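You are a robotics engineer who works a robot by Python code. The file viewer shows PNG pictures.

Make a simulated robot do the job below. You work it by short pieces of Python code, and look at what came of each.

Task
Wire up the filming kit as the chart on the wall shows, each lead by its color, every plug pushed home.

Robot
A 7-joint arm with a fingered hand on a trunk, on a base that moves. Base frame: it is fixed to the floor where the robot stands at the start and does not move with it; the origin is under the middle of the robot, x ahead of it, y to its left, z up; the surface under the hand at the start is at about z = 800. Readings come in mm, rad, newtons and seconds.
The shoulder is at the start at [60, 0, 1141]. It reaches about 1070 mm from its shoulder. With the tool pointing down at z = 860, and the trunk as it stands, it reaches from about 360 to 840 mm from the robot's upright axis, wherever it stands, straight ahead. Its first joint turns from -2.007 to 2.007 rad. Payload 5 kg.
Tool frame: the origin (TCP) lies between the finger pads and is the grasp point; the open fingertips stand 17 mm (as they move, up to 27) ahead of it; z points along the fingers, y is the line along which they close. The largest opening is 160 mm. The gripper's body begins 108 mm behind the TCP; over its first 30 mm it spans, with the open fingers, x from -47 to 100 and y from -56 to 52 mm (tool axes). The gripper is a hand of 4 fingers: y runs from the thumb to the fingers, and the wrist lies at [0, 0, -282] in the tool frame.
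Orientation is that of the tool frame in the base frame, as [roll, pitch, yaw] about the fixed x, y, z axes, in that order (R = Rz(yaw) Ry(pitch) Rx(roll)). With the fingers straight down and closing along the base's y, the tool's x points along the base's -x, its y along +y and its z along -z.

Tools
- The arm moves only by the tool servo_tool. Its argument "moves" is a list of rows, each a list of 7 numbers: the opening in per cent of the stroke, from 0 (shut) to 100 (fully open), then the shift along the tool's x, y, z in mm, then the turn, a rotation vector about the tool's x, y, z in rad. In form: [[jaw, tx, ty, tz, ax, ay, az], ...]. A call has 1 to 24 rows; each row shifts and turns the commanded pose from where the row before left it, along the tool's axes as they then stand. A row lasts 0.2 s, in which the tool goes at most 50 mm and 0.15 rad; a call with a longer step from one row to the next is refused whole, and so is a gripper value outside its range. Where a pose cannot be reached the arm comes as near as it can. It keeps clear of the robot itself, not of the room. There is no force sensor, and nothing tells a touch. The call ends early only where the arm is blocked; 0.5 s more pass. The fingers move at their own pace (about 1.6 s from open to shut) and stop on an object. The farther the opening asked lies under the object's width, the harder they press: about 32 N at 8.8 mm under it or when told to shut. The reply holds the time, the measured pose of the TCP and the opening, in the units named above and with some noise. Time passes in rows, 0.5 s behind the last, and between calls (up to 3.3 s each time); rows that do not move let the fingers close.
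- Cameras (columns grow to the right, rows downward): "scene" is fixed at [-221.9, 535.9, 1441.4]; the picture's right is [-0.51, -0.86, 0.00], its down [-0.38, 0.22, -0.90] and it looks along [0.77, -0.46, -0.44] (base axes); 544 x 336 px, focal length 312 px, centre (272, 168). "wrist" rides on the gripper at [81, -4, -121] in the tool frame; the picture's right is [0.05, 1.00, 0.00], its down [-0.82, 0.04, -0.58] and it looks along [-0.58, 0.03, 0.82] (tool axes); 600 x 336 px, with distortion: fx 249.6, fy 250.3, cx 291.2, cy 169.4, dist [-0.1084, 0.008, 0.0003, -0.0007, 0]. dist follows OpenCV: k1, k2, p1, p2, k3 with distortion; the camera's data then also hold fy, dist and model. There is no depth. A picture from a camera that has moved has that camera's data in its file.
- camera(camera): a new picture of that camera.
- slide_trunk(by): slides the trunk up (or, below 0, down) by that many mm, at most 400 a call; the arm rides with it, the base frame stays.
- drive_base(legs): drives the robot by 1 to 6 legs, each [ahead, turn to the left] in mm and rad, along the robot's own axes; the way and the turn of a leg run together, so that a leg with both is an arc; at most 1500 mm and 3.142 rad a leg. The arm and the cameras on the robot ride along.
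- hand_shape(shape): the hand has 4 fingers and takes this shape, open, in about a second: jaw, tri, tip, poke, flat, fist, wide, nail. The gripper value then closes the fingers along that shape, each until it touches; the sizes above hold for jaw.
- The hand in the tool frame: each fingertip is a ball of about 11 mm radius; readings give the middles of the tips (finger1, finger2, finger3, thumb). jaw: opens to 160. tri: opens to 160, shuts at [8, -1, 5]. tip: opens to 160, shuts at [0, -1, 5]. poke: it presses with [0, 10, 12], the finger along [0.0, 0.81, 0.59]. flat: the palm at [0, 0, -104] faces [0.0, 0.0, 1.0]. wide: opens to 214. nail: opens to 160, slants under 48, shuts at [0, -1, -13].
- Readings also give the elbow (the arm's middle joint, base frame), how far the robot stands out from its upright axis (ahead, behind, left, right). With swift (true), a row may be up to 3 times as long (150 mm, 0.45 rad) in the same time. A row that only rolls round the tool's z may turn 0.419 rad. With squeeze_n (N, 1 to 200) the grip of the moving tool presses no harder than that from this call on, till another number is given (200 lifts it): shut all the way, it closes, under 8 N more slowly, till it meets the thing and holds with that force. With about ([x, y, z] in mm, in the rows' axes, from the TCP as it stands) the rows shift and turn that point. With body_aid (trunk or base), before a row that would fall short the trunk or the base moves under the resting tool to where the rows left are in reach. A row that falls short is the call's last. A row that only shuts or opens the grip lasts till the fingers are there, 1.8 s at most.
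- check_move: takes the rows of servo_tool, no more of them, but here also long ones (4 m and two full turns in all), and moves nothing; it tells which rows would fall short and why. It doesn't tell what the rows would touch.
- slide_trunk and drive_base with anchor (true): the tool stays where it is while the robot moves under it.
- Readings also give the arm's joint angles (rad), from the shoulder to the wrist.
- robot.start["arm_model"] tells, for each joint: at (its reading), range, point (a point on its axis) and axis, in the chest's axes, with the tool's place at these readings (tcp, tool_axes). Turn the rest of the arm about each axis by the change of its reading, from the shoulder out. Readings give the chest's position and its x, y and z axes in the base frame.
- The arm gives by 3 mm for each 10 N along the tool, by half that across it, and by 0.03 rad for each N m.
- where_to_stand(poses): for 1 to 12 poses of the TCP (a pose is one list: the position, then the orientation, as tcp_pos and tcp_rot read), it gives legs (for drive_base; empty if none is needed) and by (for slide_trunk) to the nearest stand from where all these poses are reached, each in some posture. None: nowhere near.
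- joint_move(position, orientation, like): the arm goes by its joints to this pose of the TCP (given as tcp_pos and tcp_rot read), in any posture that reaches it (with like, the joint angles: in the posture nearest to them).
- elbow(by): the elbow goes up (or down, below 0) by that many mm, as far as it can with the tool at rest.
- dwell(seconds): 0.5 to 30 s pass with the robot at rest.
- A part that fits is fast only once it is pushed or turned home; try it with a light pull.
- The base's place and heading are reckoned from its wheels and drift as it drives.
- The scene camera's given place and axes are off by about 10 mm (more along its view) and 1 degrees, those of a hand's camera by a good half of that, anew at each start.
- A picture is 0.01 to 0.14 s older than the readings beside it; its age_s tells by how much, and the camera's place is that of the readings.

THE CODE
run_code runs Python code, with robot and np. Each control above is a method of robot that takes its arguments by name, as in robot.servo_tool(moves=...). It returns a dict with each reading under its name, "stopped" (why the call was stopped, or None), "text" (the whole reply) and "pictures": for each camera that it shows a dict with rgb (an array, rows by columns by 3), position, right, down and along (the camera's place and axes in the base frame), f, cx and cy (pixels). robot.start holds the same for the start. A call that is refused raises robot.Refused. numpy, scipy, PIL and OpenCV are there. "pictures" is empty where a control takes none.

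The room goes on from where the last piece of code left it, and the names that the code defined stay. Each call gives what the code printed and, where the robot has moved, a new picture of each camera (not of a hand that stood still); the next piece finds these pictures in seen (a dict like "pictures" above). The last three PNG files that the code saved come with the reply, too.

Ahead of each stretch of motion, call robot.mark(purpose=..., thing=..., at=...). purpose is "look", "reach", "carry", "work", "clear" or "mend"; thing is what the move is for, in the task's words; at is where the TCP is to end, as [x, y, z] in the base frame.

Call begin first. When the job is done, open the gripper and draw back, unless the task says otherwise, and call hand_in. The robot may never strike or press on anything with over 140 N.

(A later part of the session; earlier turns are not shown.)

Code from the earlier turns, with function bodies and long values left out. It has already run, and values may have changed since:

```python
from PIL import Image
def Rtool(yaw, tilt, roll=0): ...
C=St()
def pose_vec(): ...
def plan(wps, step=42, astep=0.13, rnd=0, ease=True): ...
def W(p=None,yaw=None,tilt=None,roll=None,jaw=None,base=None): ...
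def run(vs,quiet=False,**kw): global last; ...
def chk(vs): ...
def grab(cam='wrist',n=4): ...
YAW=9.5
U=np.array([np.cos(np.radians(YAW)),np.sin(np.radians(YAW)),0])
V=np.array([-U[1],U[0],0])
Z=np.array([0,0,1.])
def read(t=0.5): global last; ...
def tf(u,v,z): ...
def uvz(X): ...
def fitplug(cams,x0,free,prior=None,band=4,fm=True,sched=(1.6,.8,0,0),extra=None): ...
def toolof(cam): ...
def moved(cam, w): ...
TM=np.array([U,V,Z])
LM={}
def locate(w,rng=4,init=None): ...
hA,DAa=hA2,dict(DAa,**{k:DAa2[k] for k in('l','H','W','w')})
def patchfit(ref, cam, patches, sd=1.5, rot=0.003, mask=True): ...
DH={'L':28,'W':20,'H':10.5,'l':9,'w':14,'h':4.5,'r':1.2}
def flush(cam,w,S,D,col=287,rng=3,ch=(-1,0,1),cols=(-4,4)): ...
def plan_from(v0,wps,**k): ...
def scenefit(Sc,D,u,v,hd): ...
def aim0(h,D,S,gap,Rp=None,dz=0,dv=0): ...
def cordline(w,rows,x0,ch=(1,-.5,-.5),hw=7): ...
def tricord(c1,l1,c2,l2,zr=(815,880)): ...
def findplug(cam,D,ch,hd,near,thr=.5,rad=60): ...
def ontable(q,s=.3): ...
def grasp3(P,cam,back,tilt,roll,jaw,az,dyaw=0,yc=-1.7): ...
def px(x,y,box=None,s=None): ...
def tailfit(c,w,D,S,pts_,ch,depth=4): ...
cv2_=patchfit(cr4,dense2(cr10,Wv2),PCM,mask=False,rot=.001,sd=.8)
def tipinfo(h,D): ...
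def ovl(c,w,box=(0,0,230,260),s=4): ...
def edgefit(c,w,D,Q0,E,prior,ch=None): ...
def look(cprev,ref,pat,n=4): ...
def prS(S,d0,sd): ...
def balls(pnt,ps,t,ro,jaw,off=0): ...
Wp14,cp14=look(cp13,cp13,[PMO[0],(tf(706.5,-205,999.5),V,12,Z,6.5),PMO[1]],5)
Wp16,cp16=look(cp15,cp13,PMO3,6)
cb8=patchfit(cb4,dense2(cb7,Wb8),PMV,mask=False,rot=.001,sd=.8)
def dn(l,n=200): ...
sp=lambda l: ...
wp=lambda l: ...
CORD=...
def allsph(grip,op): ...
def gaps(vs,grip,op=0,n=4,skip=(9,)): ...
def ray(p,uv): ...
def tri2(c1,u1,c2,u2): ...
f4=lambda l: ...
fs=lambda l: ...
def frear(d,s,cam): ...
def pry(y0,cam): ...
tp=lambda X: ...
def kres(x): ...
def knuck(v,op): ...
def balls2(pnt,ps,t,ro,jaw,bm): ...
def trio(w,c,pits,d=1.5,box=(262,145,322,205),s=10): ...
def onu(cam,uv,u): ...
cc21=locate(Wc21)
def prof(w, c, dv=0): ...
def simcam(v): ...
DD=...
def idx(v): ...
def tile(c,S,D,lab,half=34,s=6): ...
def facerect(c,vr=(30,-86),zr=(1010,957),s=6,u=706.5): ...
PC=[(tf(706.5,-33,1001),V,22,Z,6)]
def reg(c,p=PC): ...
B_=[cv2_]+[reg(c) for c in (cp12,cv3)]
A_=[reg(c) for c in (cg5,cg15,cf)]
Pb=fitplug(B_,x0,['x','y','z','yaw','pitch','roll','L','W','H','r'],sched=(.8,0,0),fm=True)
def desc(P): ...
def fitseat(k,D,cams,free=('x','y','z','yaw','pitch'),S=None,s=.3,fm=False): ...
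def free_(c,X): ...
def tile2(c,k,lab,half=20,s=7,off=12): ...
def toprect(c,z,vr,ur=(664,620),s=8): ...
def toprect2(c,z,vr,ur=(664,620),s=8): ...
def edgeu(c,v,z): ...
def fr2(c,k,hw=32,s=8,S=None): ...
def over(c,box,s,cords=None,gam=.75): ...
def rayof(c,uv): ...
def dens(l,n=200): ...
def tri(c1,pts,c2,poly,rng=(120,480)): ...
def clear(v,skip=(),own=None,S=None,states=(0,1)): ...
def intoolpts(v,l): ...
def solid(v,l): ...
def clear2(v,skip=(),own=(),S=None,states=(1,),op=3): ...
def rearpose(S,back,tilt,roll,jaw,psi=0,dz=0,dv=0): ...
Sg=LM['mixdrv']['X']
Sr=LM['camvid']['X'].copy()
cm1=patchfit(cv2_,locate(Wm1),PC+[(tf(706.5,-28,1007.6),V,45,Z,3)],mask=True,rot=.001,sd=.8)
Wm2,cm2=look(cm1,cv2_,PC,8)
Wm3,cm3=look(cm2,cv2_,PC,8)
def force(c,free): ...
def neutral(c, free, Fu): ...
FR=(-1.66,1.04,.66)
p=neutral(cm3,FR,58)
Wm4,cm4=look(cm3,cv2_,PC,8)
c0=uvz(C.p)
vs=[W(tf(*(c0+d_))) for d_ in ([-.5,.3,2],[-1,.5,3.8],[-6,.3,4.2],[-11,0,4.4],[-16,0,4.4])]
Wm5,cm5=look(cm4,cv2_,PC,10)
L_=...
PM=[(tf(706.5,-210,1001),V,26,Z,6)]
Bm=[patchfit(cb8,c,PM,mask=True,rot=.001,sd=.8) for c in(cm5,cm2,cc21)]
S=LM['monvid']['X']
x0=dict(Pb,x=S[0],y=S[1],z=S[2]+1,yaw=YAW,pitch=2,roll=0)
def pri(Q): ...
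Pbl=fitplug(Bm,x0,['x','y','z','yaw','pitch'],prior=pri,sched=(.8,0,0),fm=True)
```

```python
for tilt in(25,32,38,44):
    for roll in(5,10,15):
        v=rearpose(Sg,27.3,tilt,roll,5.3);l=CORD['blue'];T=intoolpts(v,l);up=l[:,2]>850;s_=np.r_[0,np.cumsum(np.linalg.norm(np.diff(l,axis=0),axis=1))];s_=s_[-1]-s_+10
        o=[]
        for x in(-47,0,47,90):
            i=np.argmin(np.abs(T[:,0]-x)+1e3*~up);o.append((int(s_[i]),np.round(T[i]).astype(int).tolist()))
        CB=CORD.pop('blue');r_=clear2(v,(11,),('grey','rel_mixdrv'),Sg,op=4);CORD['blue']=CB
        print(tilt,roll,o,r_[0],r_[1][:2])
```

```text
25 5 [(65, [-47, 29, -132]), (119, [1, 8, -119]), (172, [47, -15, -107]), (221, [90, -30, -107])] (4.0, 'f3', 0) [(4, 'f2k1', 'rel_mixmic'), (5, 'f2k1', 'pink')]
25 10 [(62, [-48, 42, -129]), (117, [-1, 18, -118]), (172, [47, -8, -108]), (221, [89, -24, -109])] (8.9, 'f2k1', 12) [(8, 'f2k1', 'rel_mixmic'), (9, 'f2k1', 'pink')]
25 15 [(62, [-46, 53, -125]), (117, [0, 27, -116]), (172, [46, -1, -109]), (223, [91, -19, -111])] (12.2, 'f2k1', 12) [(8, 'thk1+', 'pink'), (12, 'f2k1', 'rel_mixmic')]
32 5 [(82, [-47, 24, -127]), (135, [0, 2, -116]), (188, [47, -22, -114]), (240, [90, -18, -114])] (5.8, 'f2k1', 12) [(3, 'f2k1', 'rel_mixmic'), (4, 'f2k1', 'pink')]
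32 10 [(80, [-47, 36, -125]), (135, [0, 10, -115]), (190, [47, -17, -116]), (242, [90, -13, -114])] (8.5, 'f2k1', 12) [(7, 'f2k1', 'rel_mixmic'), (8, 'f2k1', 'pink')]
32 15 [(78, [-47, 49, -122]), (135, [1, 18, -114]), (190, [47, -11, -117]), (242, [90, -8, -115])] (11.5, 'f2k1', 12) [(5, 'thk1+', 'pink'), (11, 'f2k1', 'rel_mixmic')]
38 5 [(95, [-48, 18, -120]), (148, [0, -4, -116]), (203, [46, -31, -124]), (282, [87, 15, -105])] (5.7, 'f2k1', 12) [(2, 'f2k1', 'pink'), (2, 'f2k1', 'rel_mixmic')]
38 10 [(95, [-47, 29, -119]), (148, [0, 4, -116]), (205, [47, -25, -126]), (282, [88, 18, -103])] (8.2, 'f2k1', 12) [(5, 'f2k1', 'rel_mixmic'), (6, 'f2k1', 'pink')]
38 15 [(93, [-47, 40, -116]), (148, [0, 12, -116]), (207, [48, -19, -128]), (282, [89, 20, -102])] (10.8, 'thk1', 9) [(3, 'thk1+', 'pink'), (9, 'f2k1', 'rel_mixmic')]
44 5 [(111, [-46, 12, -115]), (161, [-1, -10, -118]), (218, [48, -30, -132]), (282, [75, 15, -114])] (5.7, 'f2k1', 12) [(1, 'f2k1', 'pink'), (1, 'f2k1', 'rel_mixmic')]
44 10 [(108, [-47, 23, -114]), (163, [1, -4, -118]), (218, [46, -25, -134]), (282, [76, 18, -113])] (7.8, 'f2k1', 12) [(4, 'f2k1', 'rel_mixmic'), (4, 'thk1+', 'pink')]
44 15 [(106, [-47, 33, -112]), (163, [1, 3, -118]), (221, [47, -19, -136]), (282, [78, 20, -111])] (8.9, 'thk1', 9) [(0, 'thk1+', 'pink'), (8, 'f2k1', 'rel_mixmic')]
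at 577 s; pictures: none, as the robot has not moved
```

```python
v0=pose_vec();zt=Rtool(*v0[3:6])[:,2]
u1=W(v0[:3]-zt*30-U*6,jaw=12)
w1=W(tf(580,-200,1025),yaw=YAW,tilt=30,roll=9,jaw=50);w2=W(tf(556,-266,965),tilt=33,roll=10,base=w1)
w3=W(tf(562,-266,890),tilt=36,base=w2);g3=rearpose(Sg,42,36,10,9,dz=6)
vs=plan([u1,w1,w2],rnd=30);vs2=plan_from(w2,[w3,g3],rnd=30);chk(vs+vs2)
for v in vs+vs2:
    T=intoolpts(v,CORD['blue']);i=np.argmin(np.abs(T[:,0])+1e3*(CORD['blue'][:,2]<880))
    print(np.round(uvz(v[:3])),np.round(v[4:]),clear2(v,(11,),('grey','rel_mixdrv'),Sg,op=v[6]*.8),np.round(T[i]))
```

```text
every row is in reach
fingertips at the last pose, as now bent (base frame): [[590.0, -36.0, 842.0], [632.0, -139.0, 840.0], [637.0, -33.0, 879.0], [637.0, -173.0, 835.0]]
[655. -57. 998.] [22.  6. 10.] ((24.1, 'f2', 22), [(26, 'f2', 'red'), (31, 'f2k1', 'orange'), (56, 'thk1', 'purple')]) [  -1. -175.   -1.]
[ 635.  -86. 1012.] [24.  7. 19.] ((42.6, 'f3k1', 29), [(42, 'f2', 'red'), (48, 'thk1', 'purple'), (59, 'f2k1', 'orange')]) [  -0. -150.   20.]
[ 618. -121. 1016.] [26.  7. 29.] ((49.9, 'f3', 29), [(48, 'th', 'purple'), (60, 'f2', 'red'), (62, 'thk1', 'blue')]) [   0. -119.   32.]
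[ 601. -156. 1020.] [28.  8. 38.] ((67.8, 'f3', 29), [(53, 'thk1', 'blue'), (69, 'th', 'purple'), (82, 'f3', 'red')]) [  0. -87.  45.]
[ 584. -192. 1021.] [30.  9. 47.] ((84.2, 'th', 24), [(53, 'th', 'blue'), (83, 'f2', 'purple'), (92, 'f3', 'red')]) [  1. -55.  56.]
[ 571. -224. 1003.] [31.  9. 50.] ((99.9, 'th', 24), [(56, 'th', 'blue'), (81, 'f2', 'purple'), (95, 'f3', 'red')]) [  1. -27.  50.]
[ 561. -252.  978.] [32. 10. 50.] ((97.2, 'f3', 23), [(58, 'f2', 'blue'), (72, 'f3', 'purple'), (90, 'thk1', 'pink')]) [-1. -4. 42.]
[ 556. -266.  965.] [33. 10. 50.] ((94.8, 'f3', 23), [(48, 'f2', 'blue'), (66, 'f3', 'purple'), (90, 'thk1', 'pink')]) [-1.  6. 38.]
[ 558. -266.  946.] [34. 10. 50.] ((90.6, 'f3', 23), [(40, 'f2', 'blue'), (52, 'f3', 'purple'), (87, 'thk1', 'pink')]) [ 0.  4. 23.]
[ 561. -266.  908.] [35. 10. 49.] ((89.9, 'f3', 23), [(32, 'f3', 'purple'), (33, 'f2', 'blue'), (78, 'thk1', 'pink')]) [-1.  2. -9.]
[ 575. -263.  873.] [36. 10. 38.] ((60.8, 'th', 9), [(25, 'f3', 'purple'), (38, 'th', 'blue'), (47, 'th', 'pink')]) [ -0.  -0. -45.]
[ 597. -258.  842.] [36. 10. 19.] ((32.8, 'th', 9), [(8, 'body', 'blue'), (18, 'th+', 'pink'), (25, 'th', 'grey')]) [ -1.   1. -84.]
[ 609. -256.  827.] [36. 10.  9.] ((18.9, 'th', 9), [(-8, 'body', 'blue'), (6, 'thk1', 'pink'), (8, 'th', 'grey')]) [  -1.    1. -103.]
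at 577 s; pictures: scene, wrist
```

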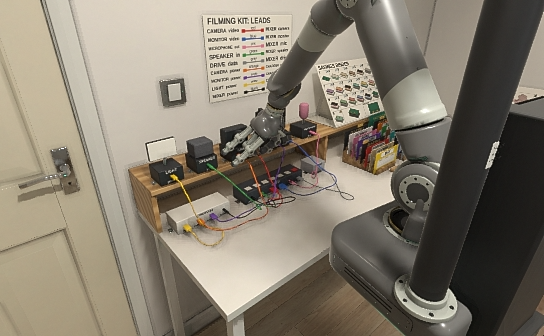

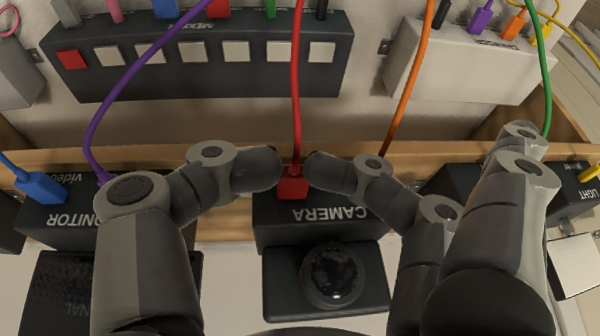

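```python
robot.mark(purpose='mend',thing='grey lead: plug in MIXER drive is 2 mm short, push it home',at=[float(x) for x in rearpose(Sg,27.3,36,10,5.3)[:3]])
run(vs)
Wn1=grab('wrist',10);cn1=locate(Wn1);print(cn1['n'],uvz(toolof(cn1)[0]-C.p))
Image.fromarray(over(cn1,(0,0,600,336),3)).save('a.png')
```

```text
t 579.4 tcp [591.4, -171.0, 966.4] err [-0.88 -0.41  1.4 ] roterr(mrad) [4. 1. 3.] w 79.9 stop None
12 [-1.52  0.78  1.96]
at 579 s; pictures: scene, wrist, a.png
```

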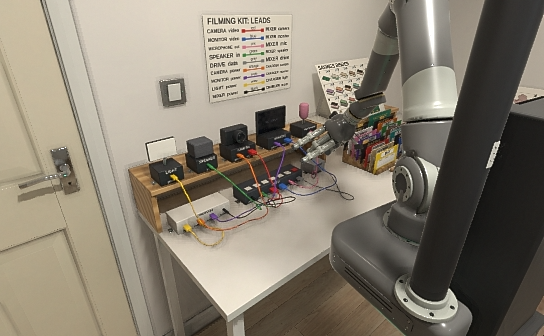

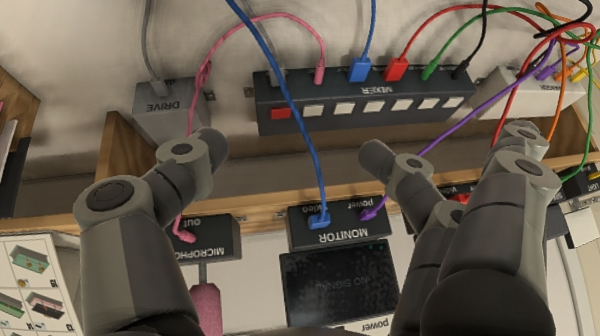

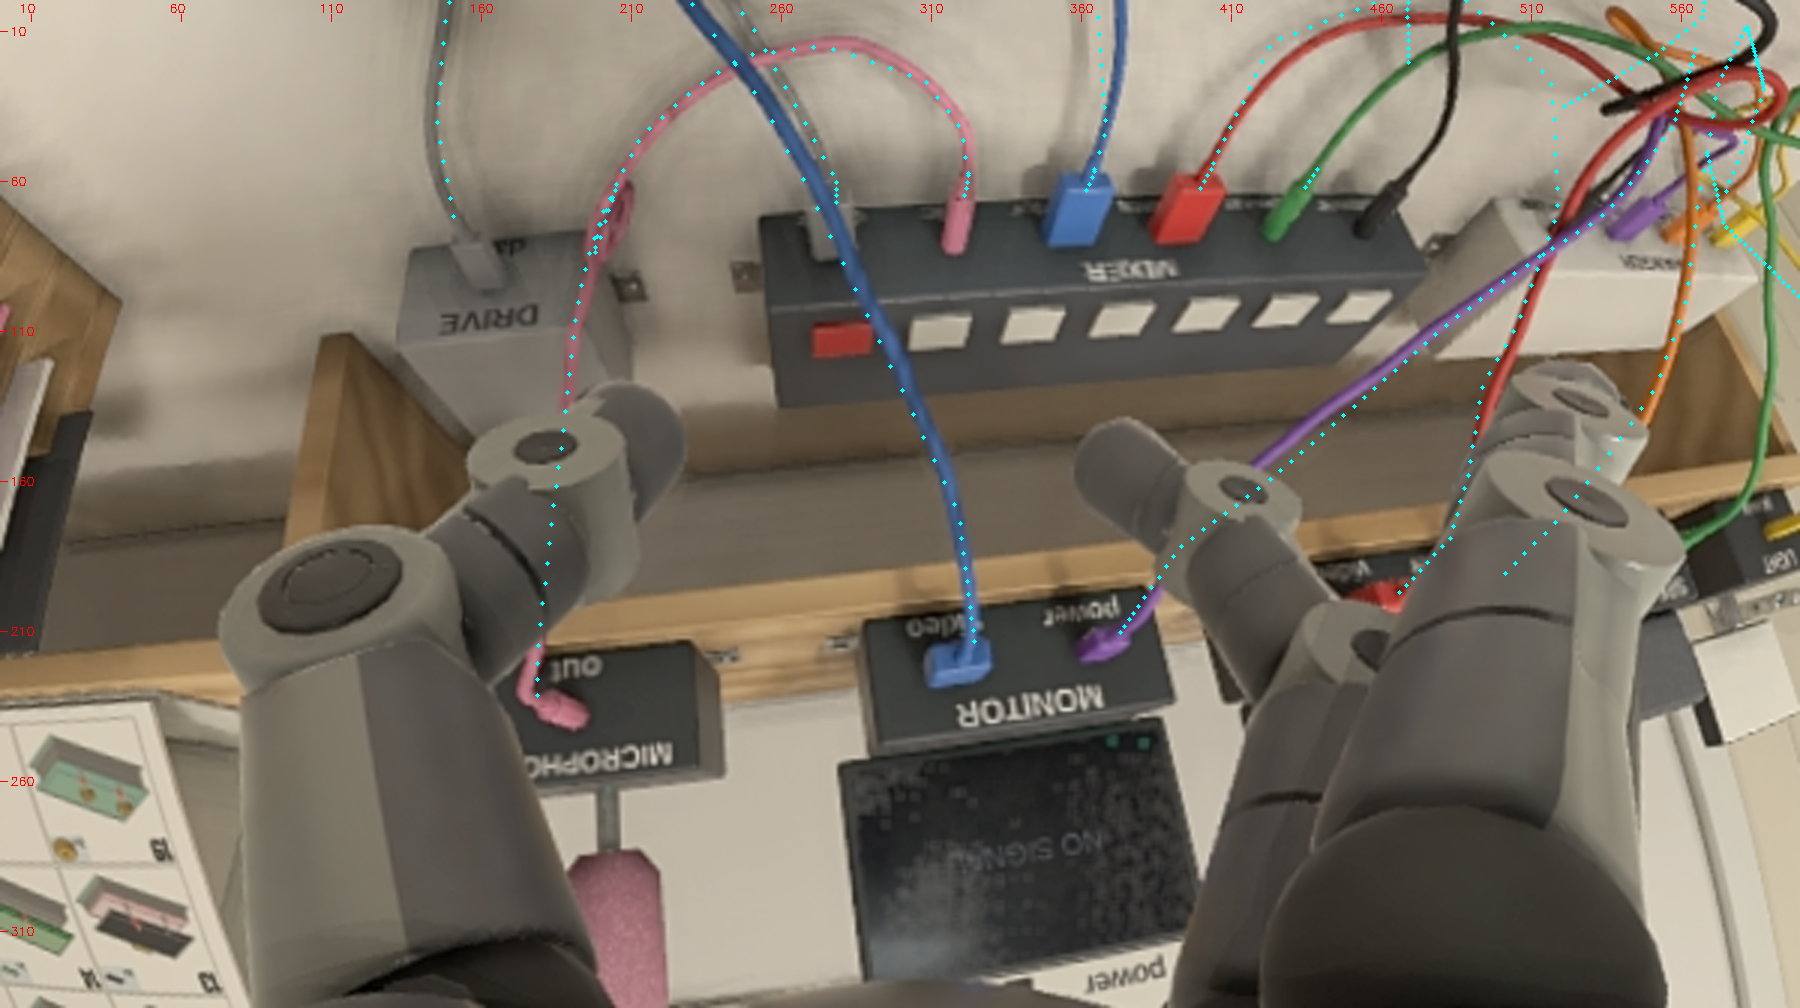

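```python
g2=W(tf(592,-258.5,848),tilt=36,roll=10,jaw=16,base=w3)
vs=plan([w3,g2],rnd=30,step=36);run(vs)
Wn2=grab('wrist',3);Wn2=grab('wrist',10);cn2=locate(Wn2);print(cn2['n'],uvz(toolof(cn2)[0]-C.p),cn2['sd'])
T_=[tile(cn2,LM[k]['X'],DD[k],k,28,7) for k in('mixdrv','drive','mixmon','mixcam')]
Image.fromarray(np.vstack([np.hstack(T_[:2]),np.hstack(T_[2:])])).save('a.png')
```

```text
t 580.9 tcp [625.1, -157.7, 849.1] err [-1.45 -0.45  1.1 ] roterr(mrad) [-2.  3. -4.] w 42.8 stop None
2 [-1.04  1.27  0.56] [0.72 0.46 0.38]
at 581 s; pictures: scene, wrist, a.png
```

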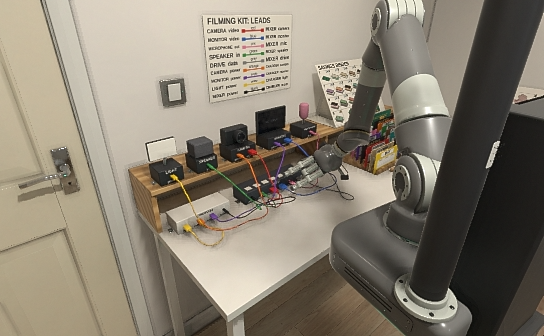

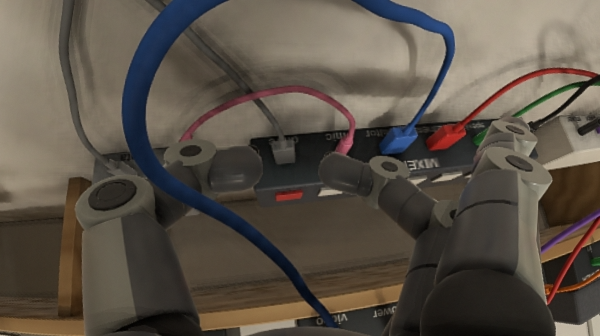

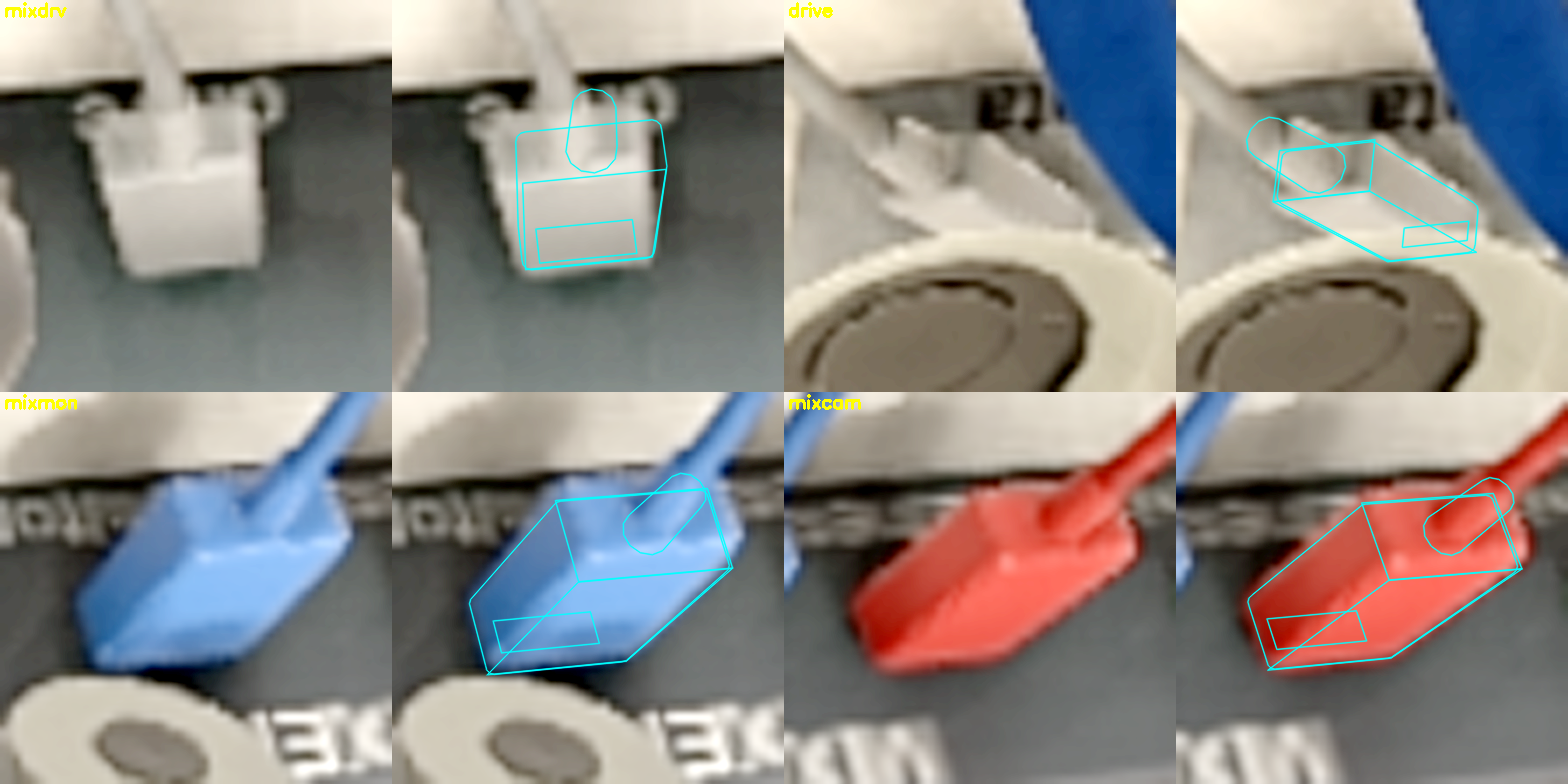

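```python
PX=[(tf(655.9,-138,840),V,22,Z,6),(tf(676,-252,852.6),V,16,U,14),(tf(676,-214,852.6),V,16,U,14),(tf(655.9,-235,802),V,12,Z,5),(tf(655.9,-235,847),V,40,Z,3),(tf(655.9,-276,825),V,10,Z,20)]
cn2=patchfit(cn1,cn2,PX[:1]+PX[3:],mask=False,rot=.001,sd=.8);print(cn2['ncc'],cn2['dev']);FRg=uvz(toolof(cn2)[0]-C.p);print(FRg)
PG={}
for k,D,cams in(('mixdrv',dict(DAa,H=8,r=1.5),[cn2,cp14,cp16]),('mixmon',Pb,[cn2,cn1,cp14,cp16]),('mixcam',Pb,[cn2,cn1,cp14,cp16])):
    S=LM[k]['X'];x0=dict(D,x=S[0],y=S[1],z=S[2],yaw=YAW,pitch=0,roll=0)
    PG[k]=fitplug(cams,x0,['x','y','z','yaw','pitch','L','W','H'],sched=(1.6,.8,0,0),fm=True);print(k,end=' ');desc(PG[k])
```

```text
[0.7, 0.85, 0.57, 0.56] [0.68 0.63 0.59]
[-0.36  1.9   1.15]
mixdrv front-S [-2.56  0.14  2.47] rear-S [-28.96  -1.32  -0.39] {'pitch': np.float64(6.2), 'roll': 0, 'L': np.float64(26.6), 'W': np.float64(15.8), 'H': np.float64(6.9), 'r': 1.5, 'rms': np.float64(0.6)} yaw 3.2 {'x': 0.06, 'y': 0.05, 'z': 0.17, 'yaw': 0.16, 'pitch': 0.41, 'L': 0.09, 'W': 0.08, 'H': 0.26}
mixmon front-S [-2.06  0.31  1.16] rear-S [-30.76   0.64  -1.15] {'pitch': np.float64(4.6), 'roll': 0, 'L': np.float64(28.8), 'W': np.float64(20.3), 'H': np.float64(10.1), 'r': np.float64(2.5), 'rms': np.float64(0.8)} yaw -0.6 {'x': 0.05, 'y': 0.06, 'z': 0.09, 'yaw': 0.12, 'pitch': 0.21, 'L': 0.06, 'W': 0.06, 'H': 0.1}
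mixcam front-S [-1.68 -0.02  0.88] rear-S [-30.32   0.01  -0.41] {'pitch': np.float64(2.6), 'roll': 0, 'L': np.float64(28.7), 'W': np.float64(20.3), 'H': np.float64(10.9), 'r': np.float64(2.5), 'rms': np.float64(0.9)} yaw -0.1 {'x': 0.05, 'y': 0.06, 'z': 0.06, 'yaw': 0.14, 'pitch': 0.17, 'L': 0.06, 'W': 0.06, 'H': 0.07}
at 581 s; pictures: none, as the robot has not moved
```

```python
FRg=np.array([-1.0,1.4,.8])
g4=rearpose(Sg,35.5,36,10,7.5,dz=-.7,dv=-2.3);g4[:3]-=FRg@TM
vs=plan([W(g4[:3]+Z*9-U*6,jaw=9),g4],step=14,rnd=5,ease=False);print([np.round(uvz(v[:3])).tolist() for v in vs])
run(vs)
Wn3=grab('wrist',2);Wn3=grab('wrist',8);cn3=locate(Wn3);print(cn3['n'],uvz(toolof(cn3)[0]-C.p),uvz(toolof(cn3)[0]))
Image.fromarray(tile(cn3,Sg,dict(DAa,H=7.5),'now',36,10)).save('a.png')
```

```text
[[600.0, -259.0, 839.0], [609.0, -260.0, 829.0], [616.0, -260.0, 819.0]]
t 582.3 tcp [647.6, -154.8, 820.1] err [-2.81 -0.44  0.85] roterr(mrad) [-2.  3. -4.] w 11.6 stop None
0 [-2.26  0.31  0.86] [ 613.75 -259.28  820.1 ]
at 583 s; pictures: scene, wrist, a.png
```

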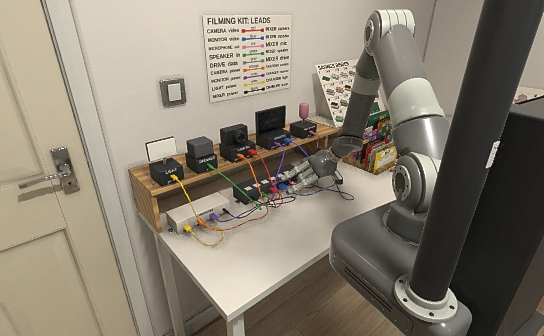

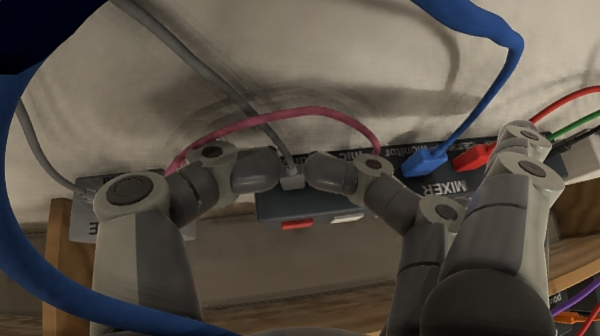

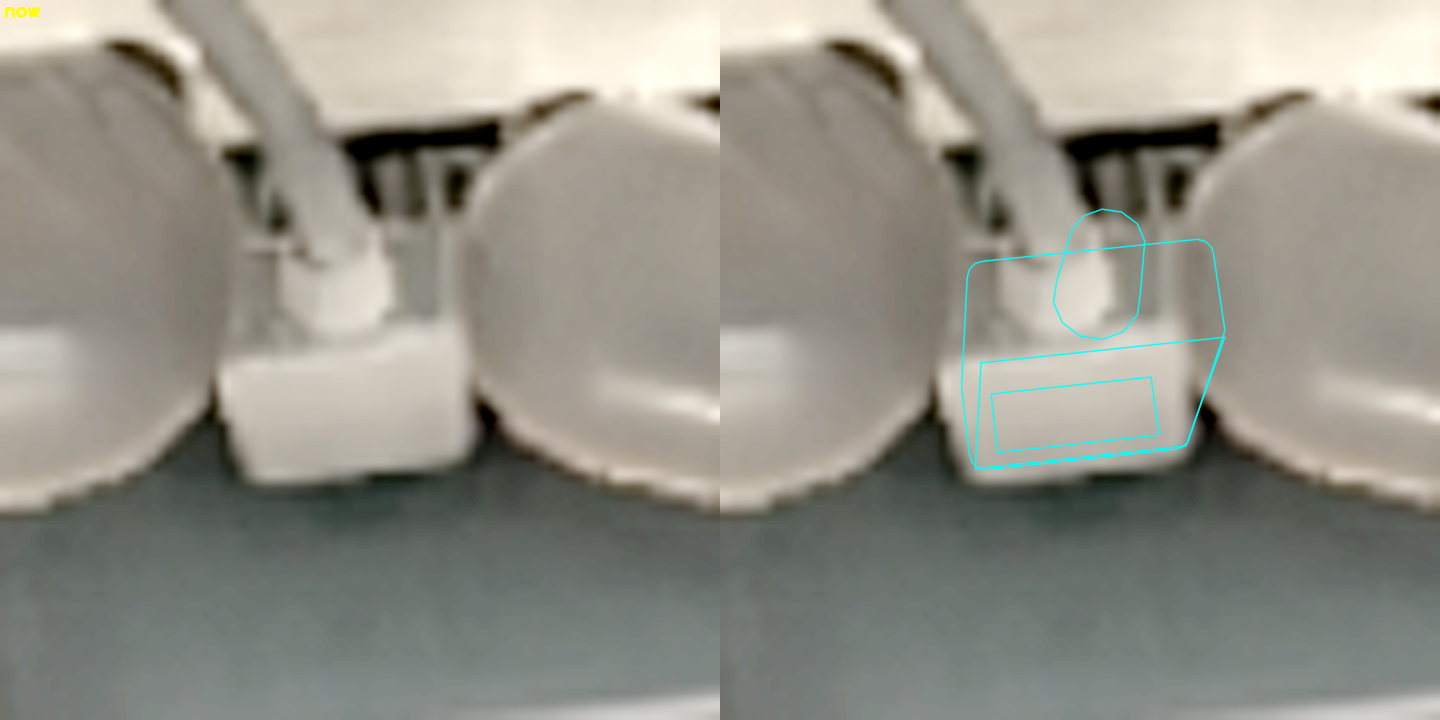

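```python
PXg=[(tf(655.9,-140,840),V,20,Z,6),(tf(676,-252,852.6),V,15,U,14),(tf(676,-214,852.6),V,15,U,14),(tf(655.9,-245,848),V,30,Z,3)]
cn3=patchfit(cn2,cn3,PXg,mask=False,rot=.001,sd=.8);print(cn3['ncc'],cn3['dev']);FRg=uvz(toolof(cn3)[0]-C.p);print(FRg,uvz(toolof(cn3)[0]))
c0=uvz(C.p)
vs=[W(tf(*(c0+[0,-.5,0])),jaw=5.2)]+[W(tf(*(c0+d_)),jaw=5.2) for d_ in ([5,-.5,0],[10,-.5,0],[12.5,1,0],[14.5,2.3,0],[17,2.5,-.3],[19,2.5,-.6])]
run(vs)
Wn4=grab('wrist',8);cn4=patchfit(cn3,moved(cn3,Wn4),PXg,mask=False,rot=.003,sd=5);print(cn4['ncc'],uvz(toolof(cn4)[0]),np.round(uvz(np.array(last['tcp_pos'])),1));force(cn4,FRg)
Image.fromarray(tile(cn4,Sg,dict(DAa,H=7.5),'now',36,10)).save('a.png')
```

```text
[0.73, 0.79, 0.6, 0.81] [-0.37 -0.1   0.23]
[-2.63  0.21  1.09] [ 613.38 -259.38  820.33]
t 584.4 tcp [659.9, -149.8, 818.3] err [-8.83 -1.04 -0.35] roterr(mrad) [-2.  5. -2.] w 9.4 stop None
[0.93, 0.96, 0.98, 0.63] [ 625.56 -256.07  818.74] [ 626.1 -256.7  818.3]
force on plug (u,v,z) [39. -7. 15.]
at 584 s; pictures: scene, wrist, a.png
```

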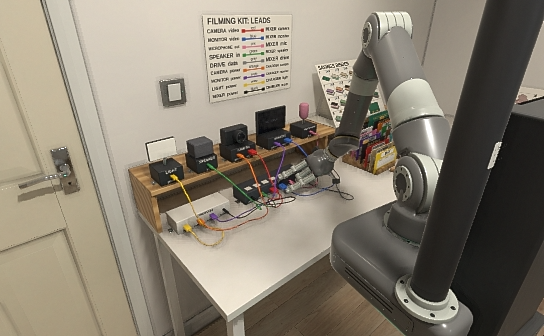

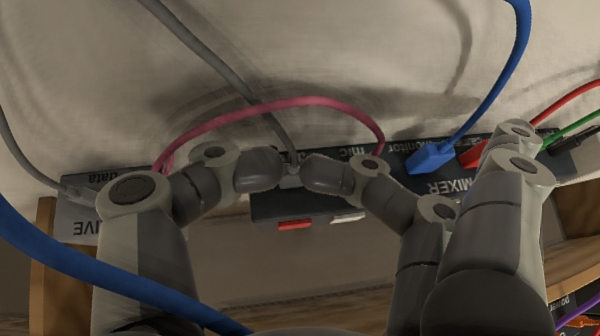

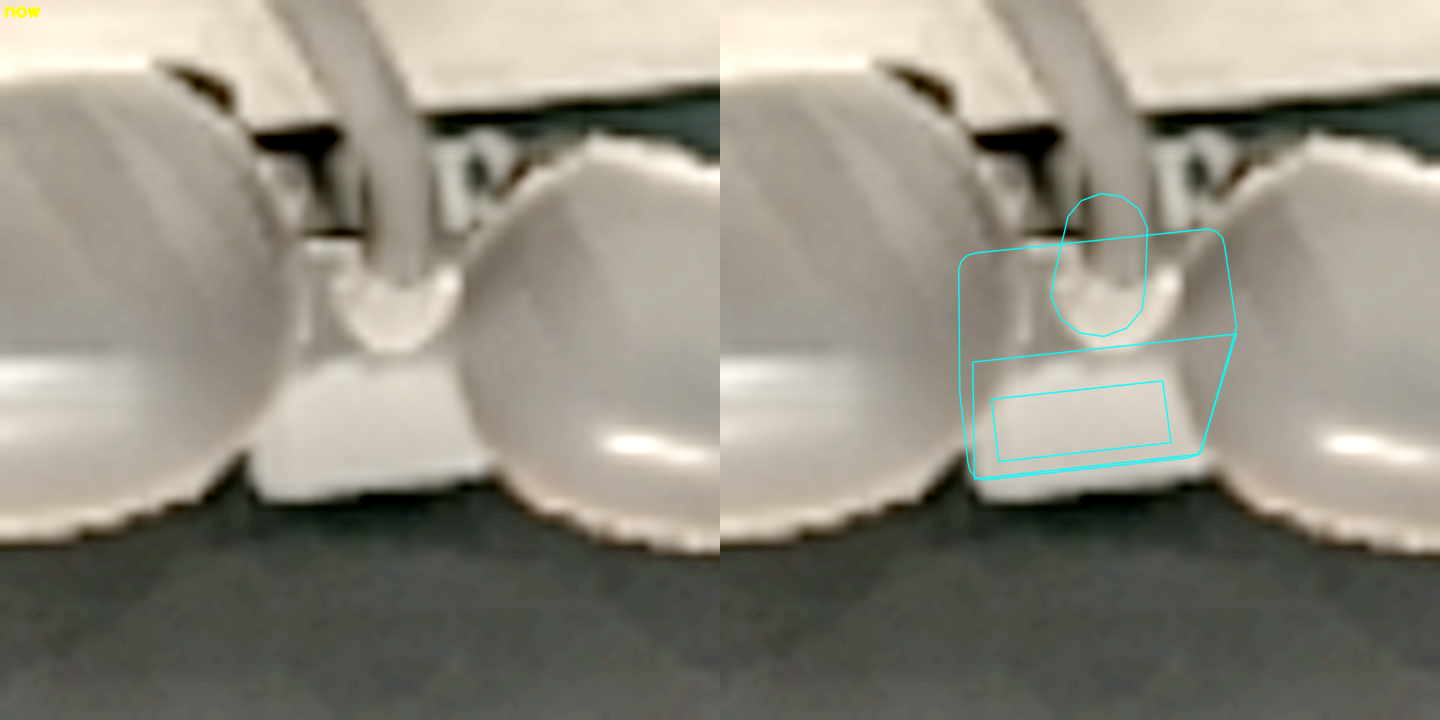

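```python
c0=uvz(C.p)
run([W(tf(*(c0+d_))) for d_ in ([1,.7,-1],[2,0,-1.8],[2.5,-.9,-.6],[2.5,-.3,.6],[2.5,0,0])])
Wn5=grab('wrist',8);cn5=patchfit(cn4,moved(cn4,Wn5),PXg,mask=False,rot=.003,sd=5);print(cn5['ncc'],uvz(toolof(cn5)[0]),np.round(uvz(np.array(last['tcp_pos'])),1));force(cn5,FRg)
Image.fromarray(tile(cn5,Sg,dict(DAa,H=7.5),'now',36,10)).save('a.png')
```

```text
t 585.9 tcp [658.4, -151.1, 819.6] err [-12.8   -2.75   0.95] roterr(mrad) [-0.  5.  0.] w 8.5 stop None
[0.84, 0.99, 0.98, 0.96] [ 623.67 -257.55  819.65] [ 624.4 -257.7  819.6]
force on plug (u,v,z) [62.  1. 18.]
at 586 s; pictures: scene, wrist, a.png
```

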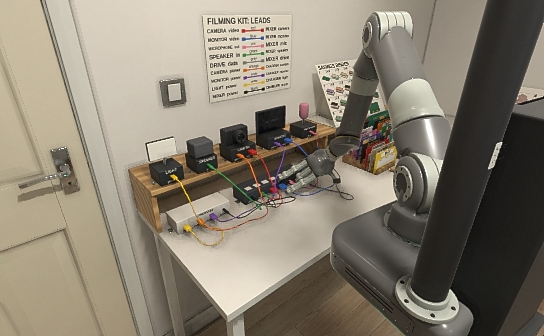

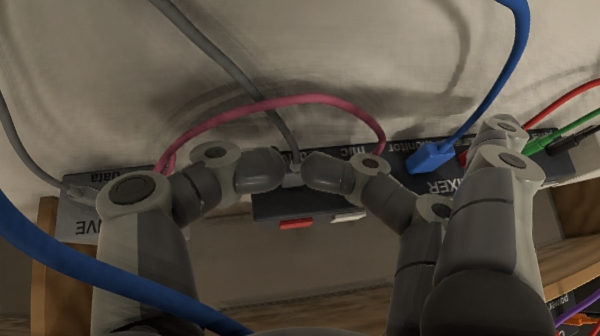

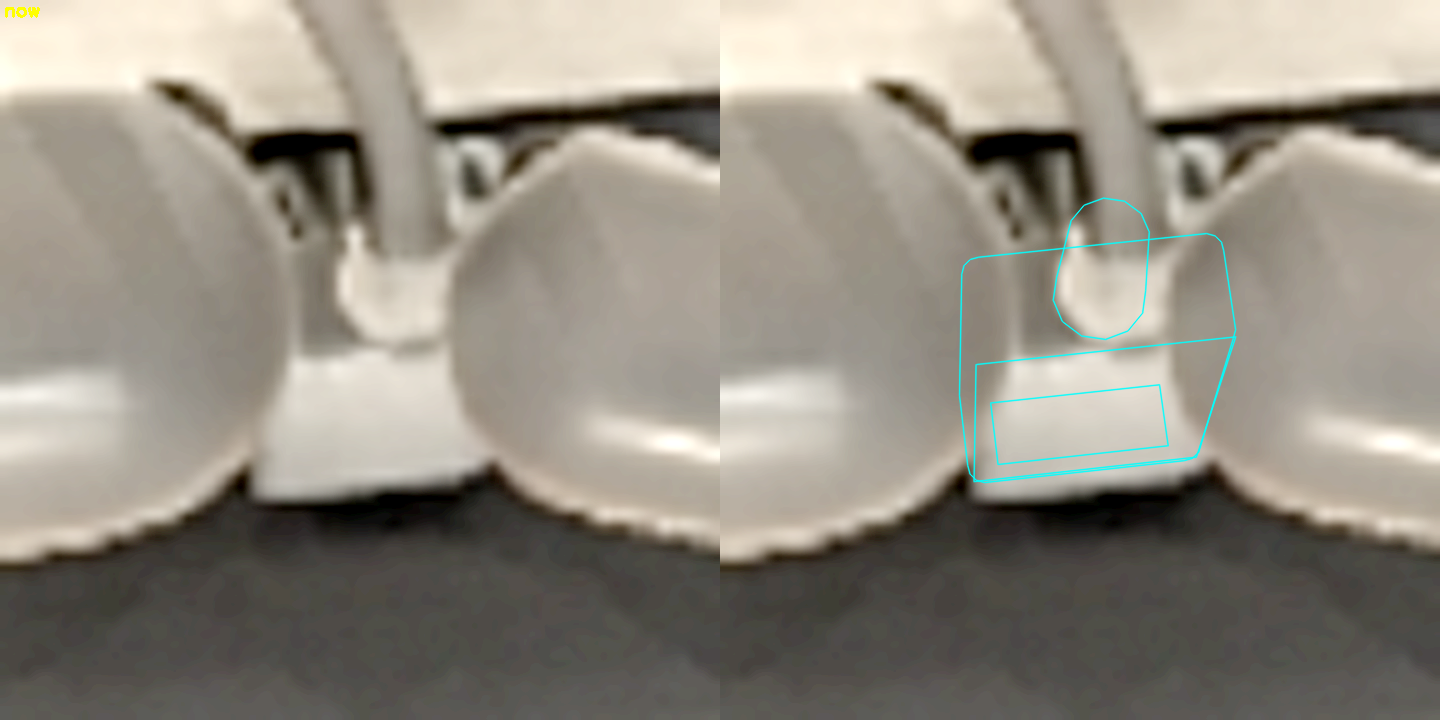

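```python
c0=uvz(C.p);print(c0)
b1=W(tf(627,-256.5,819.2),jaw=5.8);b2=W(tf(618,-257,820),jaw=8)
run([b1,b2])
Wn6=grab('wrist',3);Wn6=grab('wrist',8);cn6=patchfit(cn5,moved(cn5,Wn6),PXg,mask=False,rot=.003,sd=6);print(cn6['ncc'],uvz(toolof(cn6)[0]))
Image.fromarray(np.vstack([tile(cn3,Sg,dict(DAa,H=7.5),'before',30,10),tile(cn6,Sg,dict(DAa,H=7.5),'after',30,10)])).save('a.png')
```

```text
[ 637.51 -257.09  818.65]
t 586.8 tcp [652.1, -150.8, 820.9] err [0.16 0.68 0.9 ] roterr(mrad) [-0.  0.  0.] w 13.6 stop None
[0.8, 0.99, 0.98, 0.73] [ 617.3  -256.98  821.63]
at 587 s; pictures: scene, wrist, a.png
```

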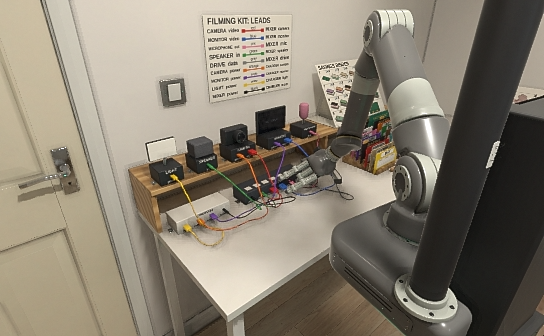

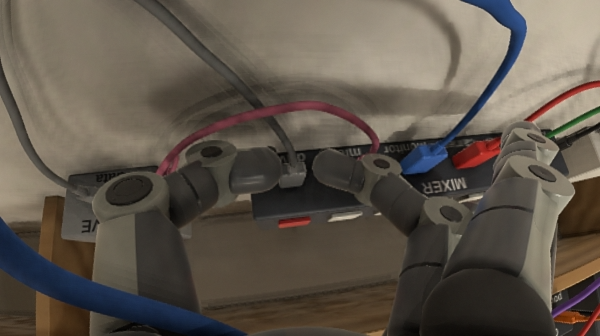

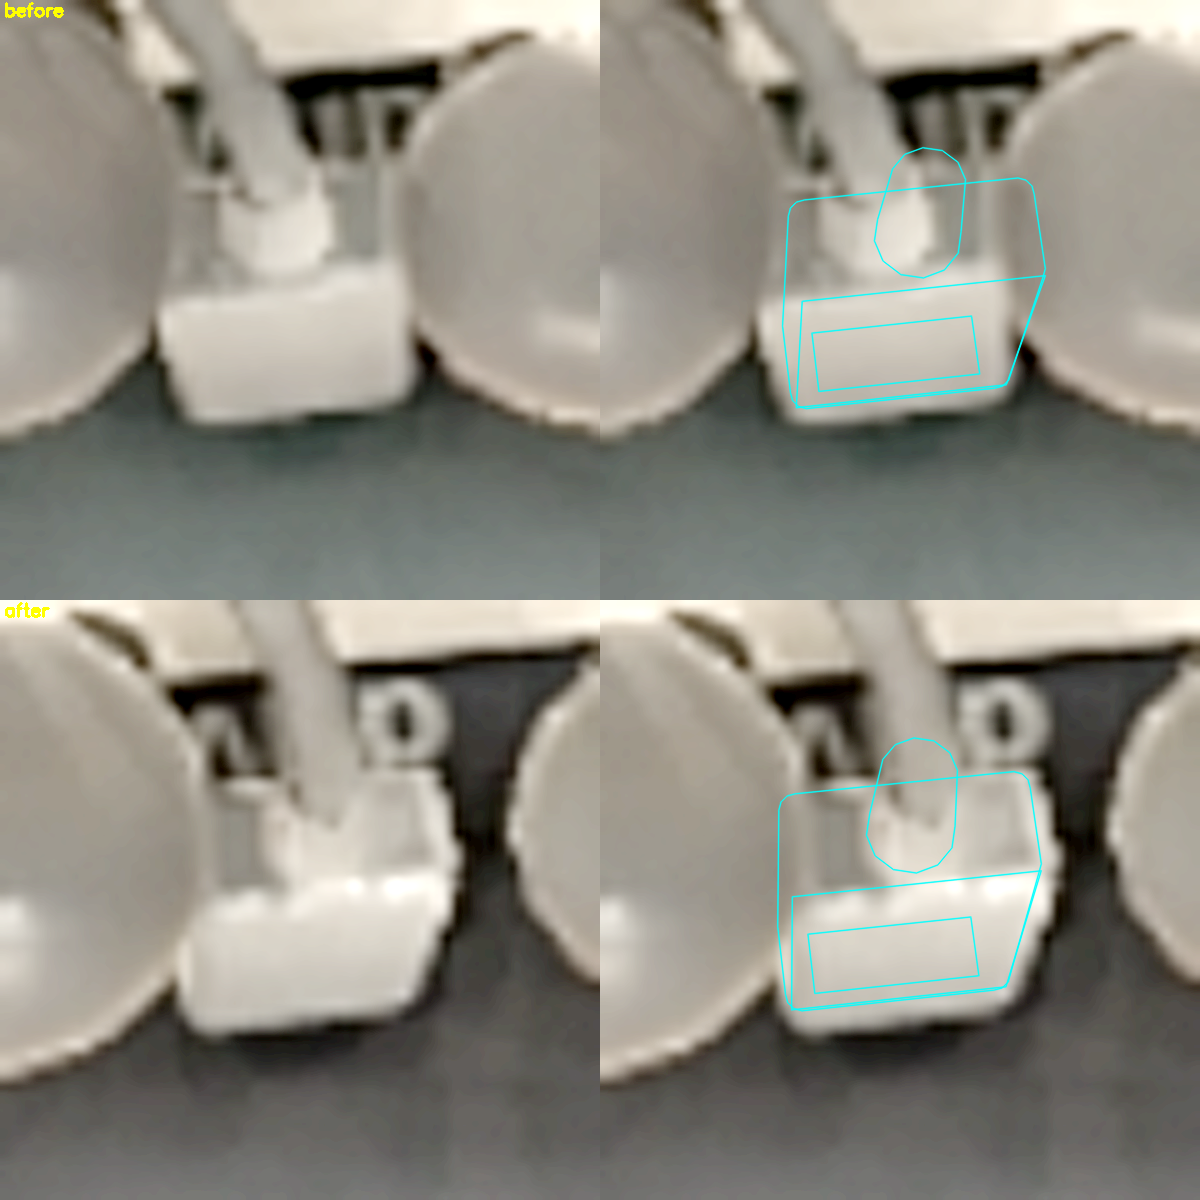

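```python
Image.fromarray(over(cn1,(380,0,600,110),8,cords={})).save('a.png')
Image.fromarray(np.vstack([over(cn2,(380,30,600,170),6,cords={}),over(cm1,(130,0,350,110),6,cords={})])).save('b.png')
```

```text
at 587 s; pictures: a.png, b.png
```

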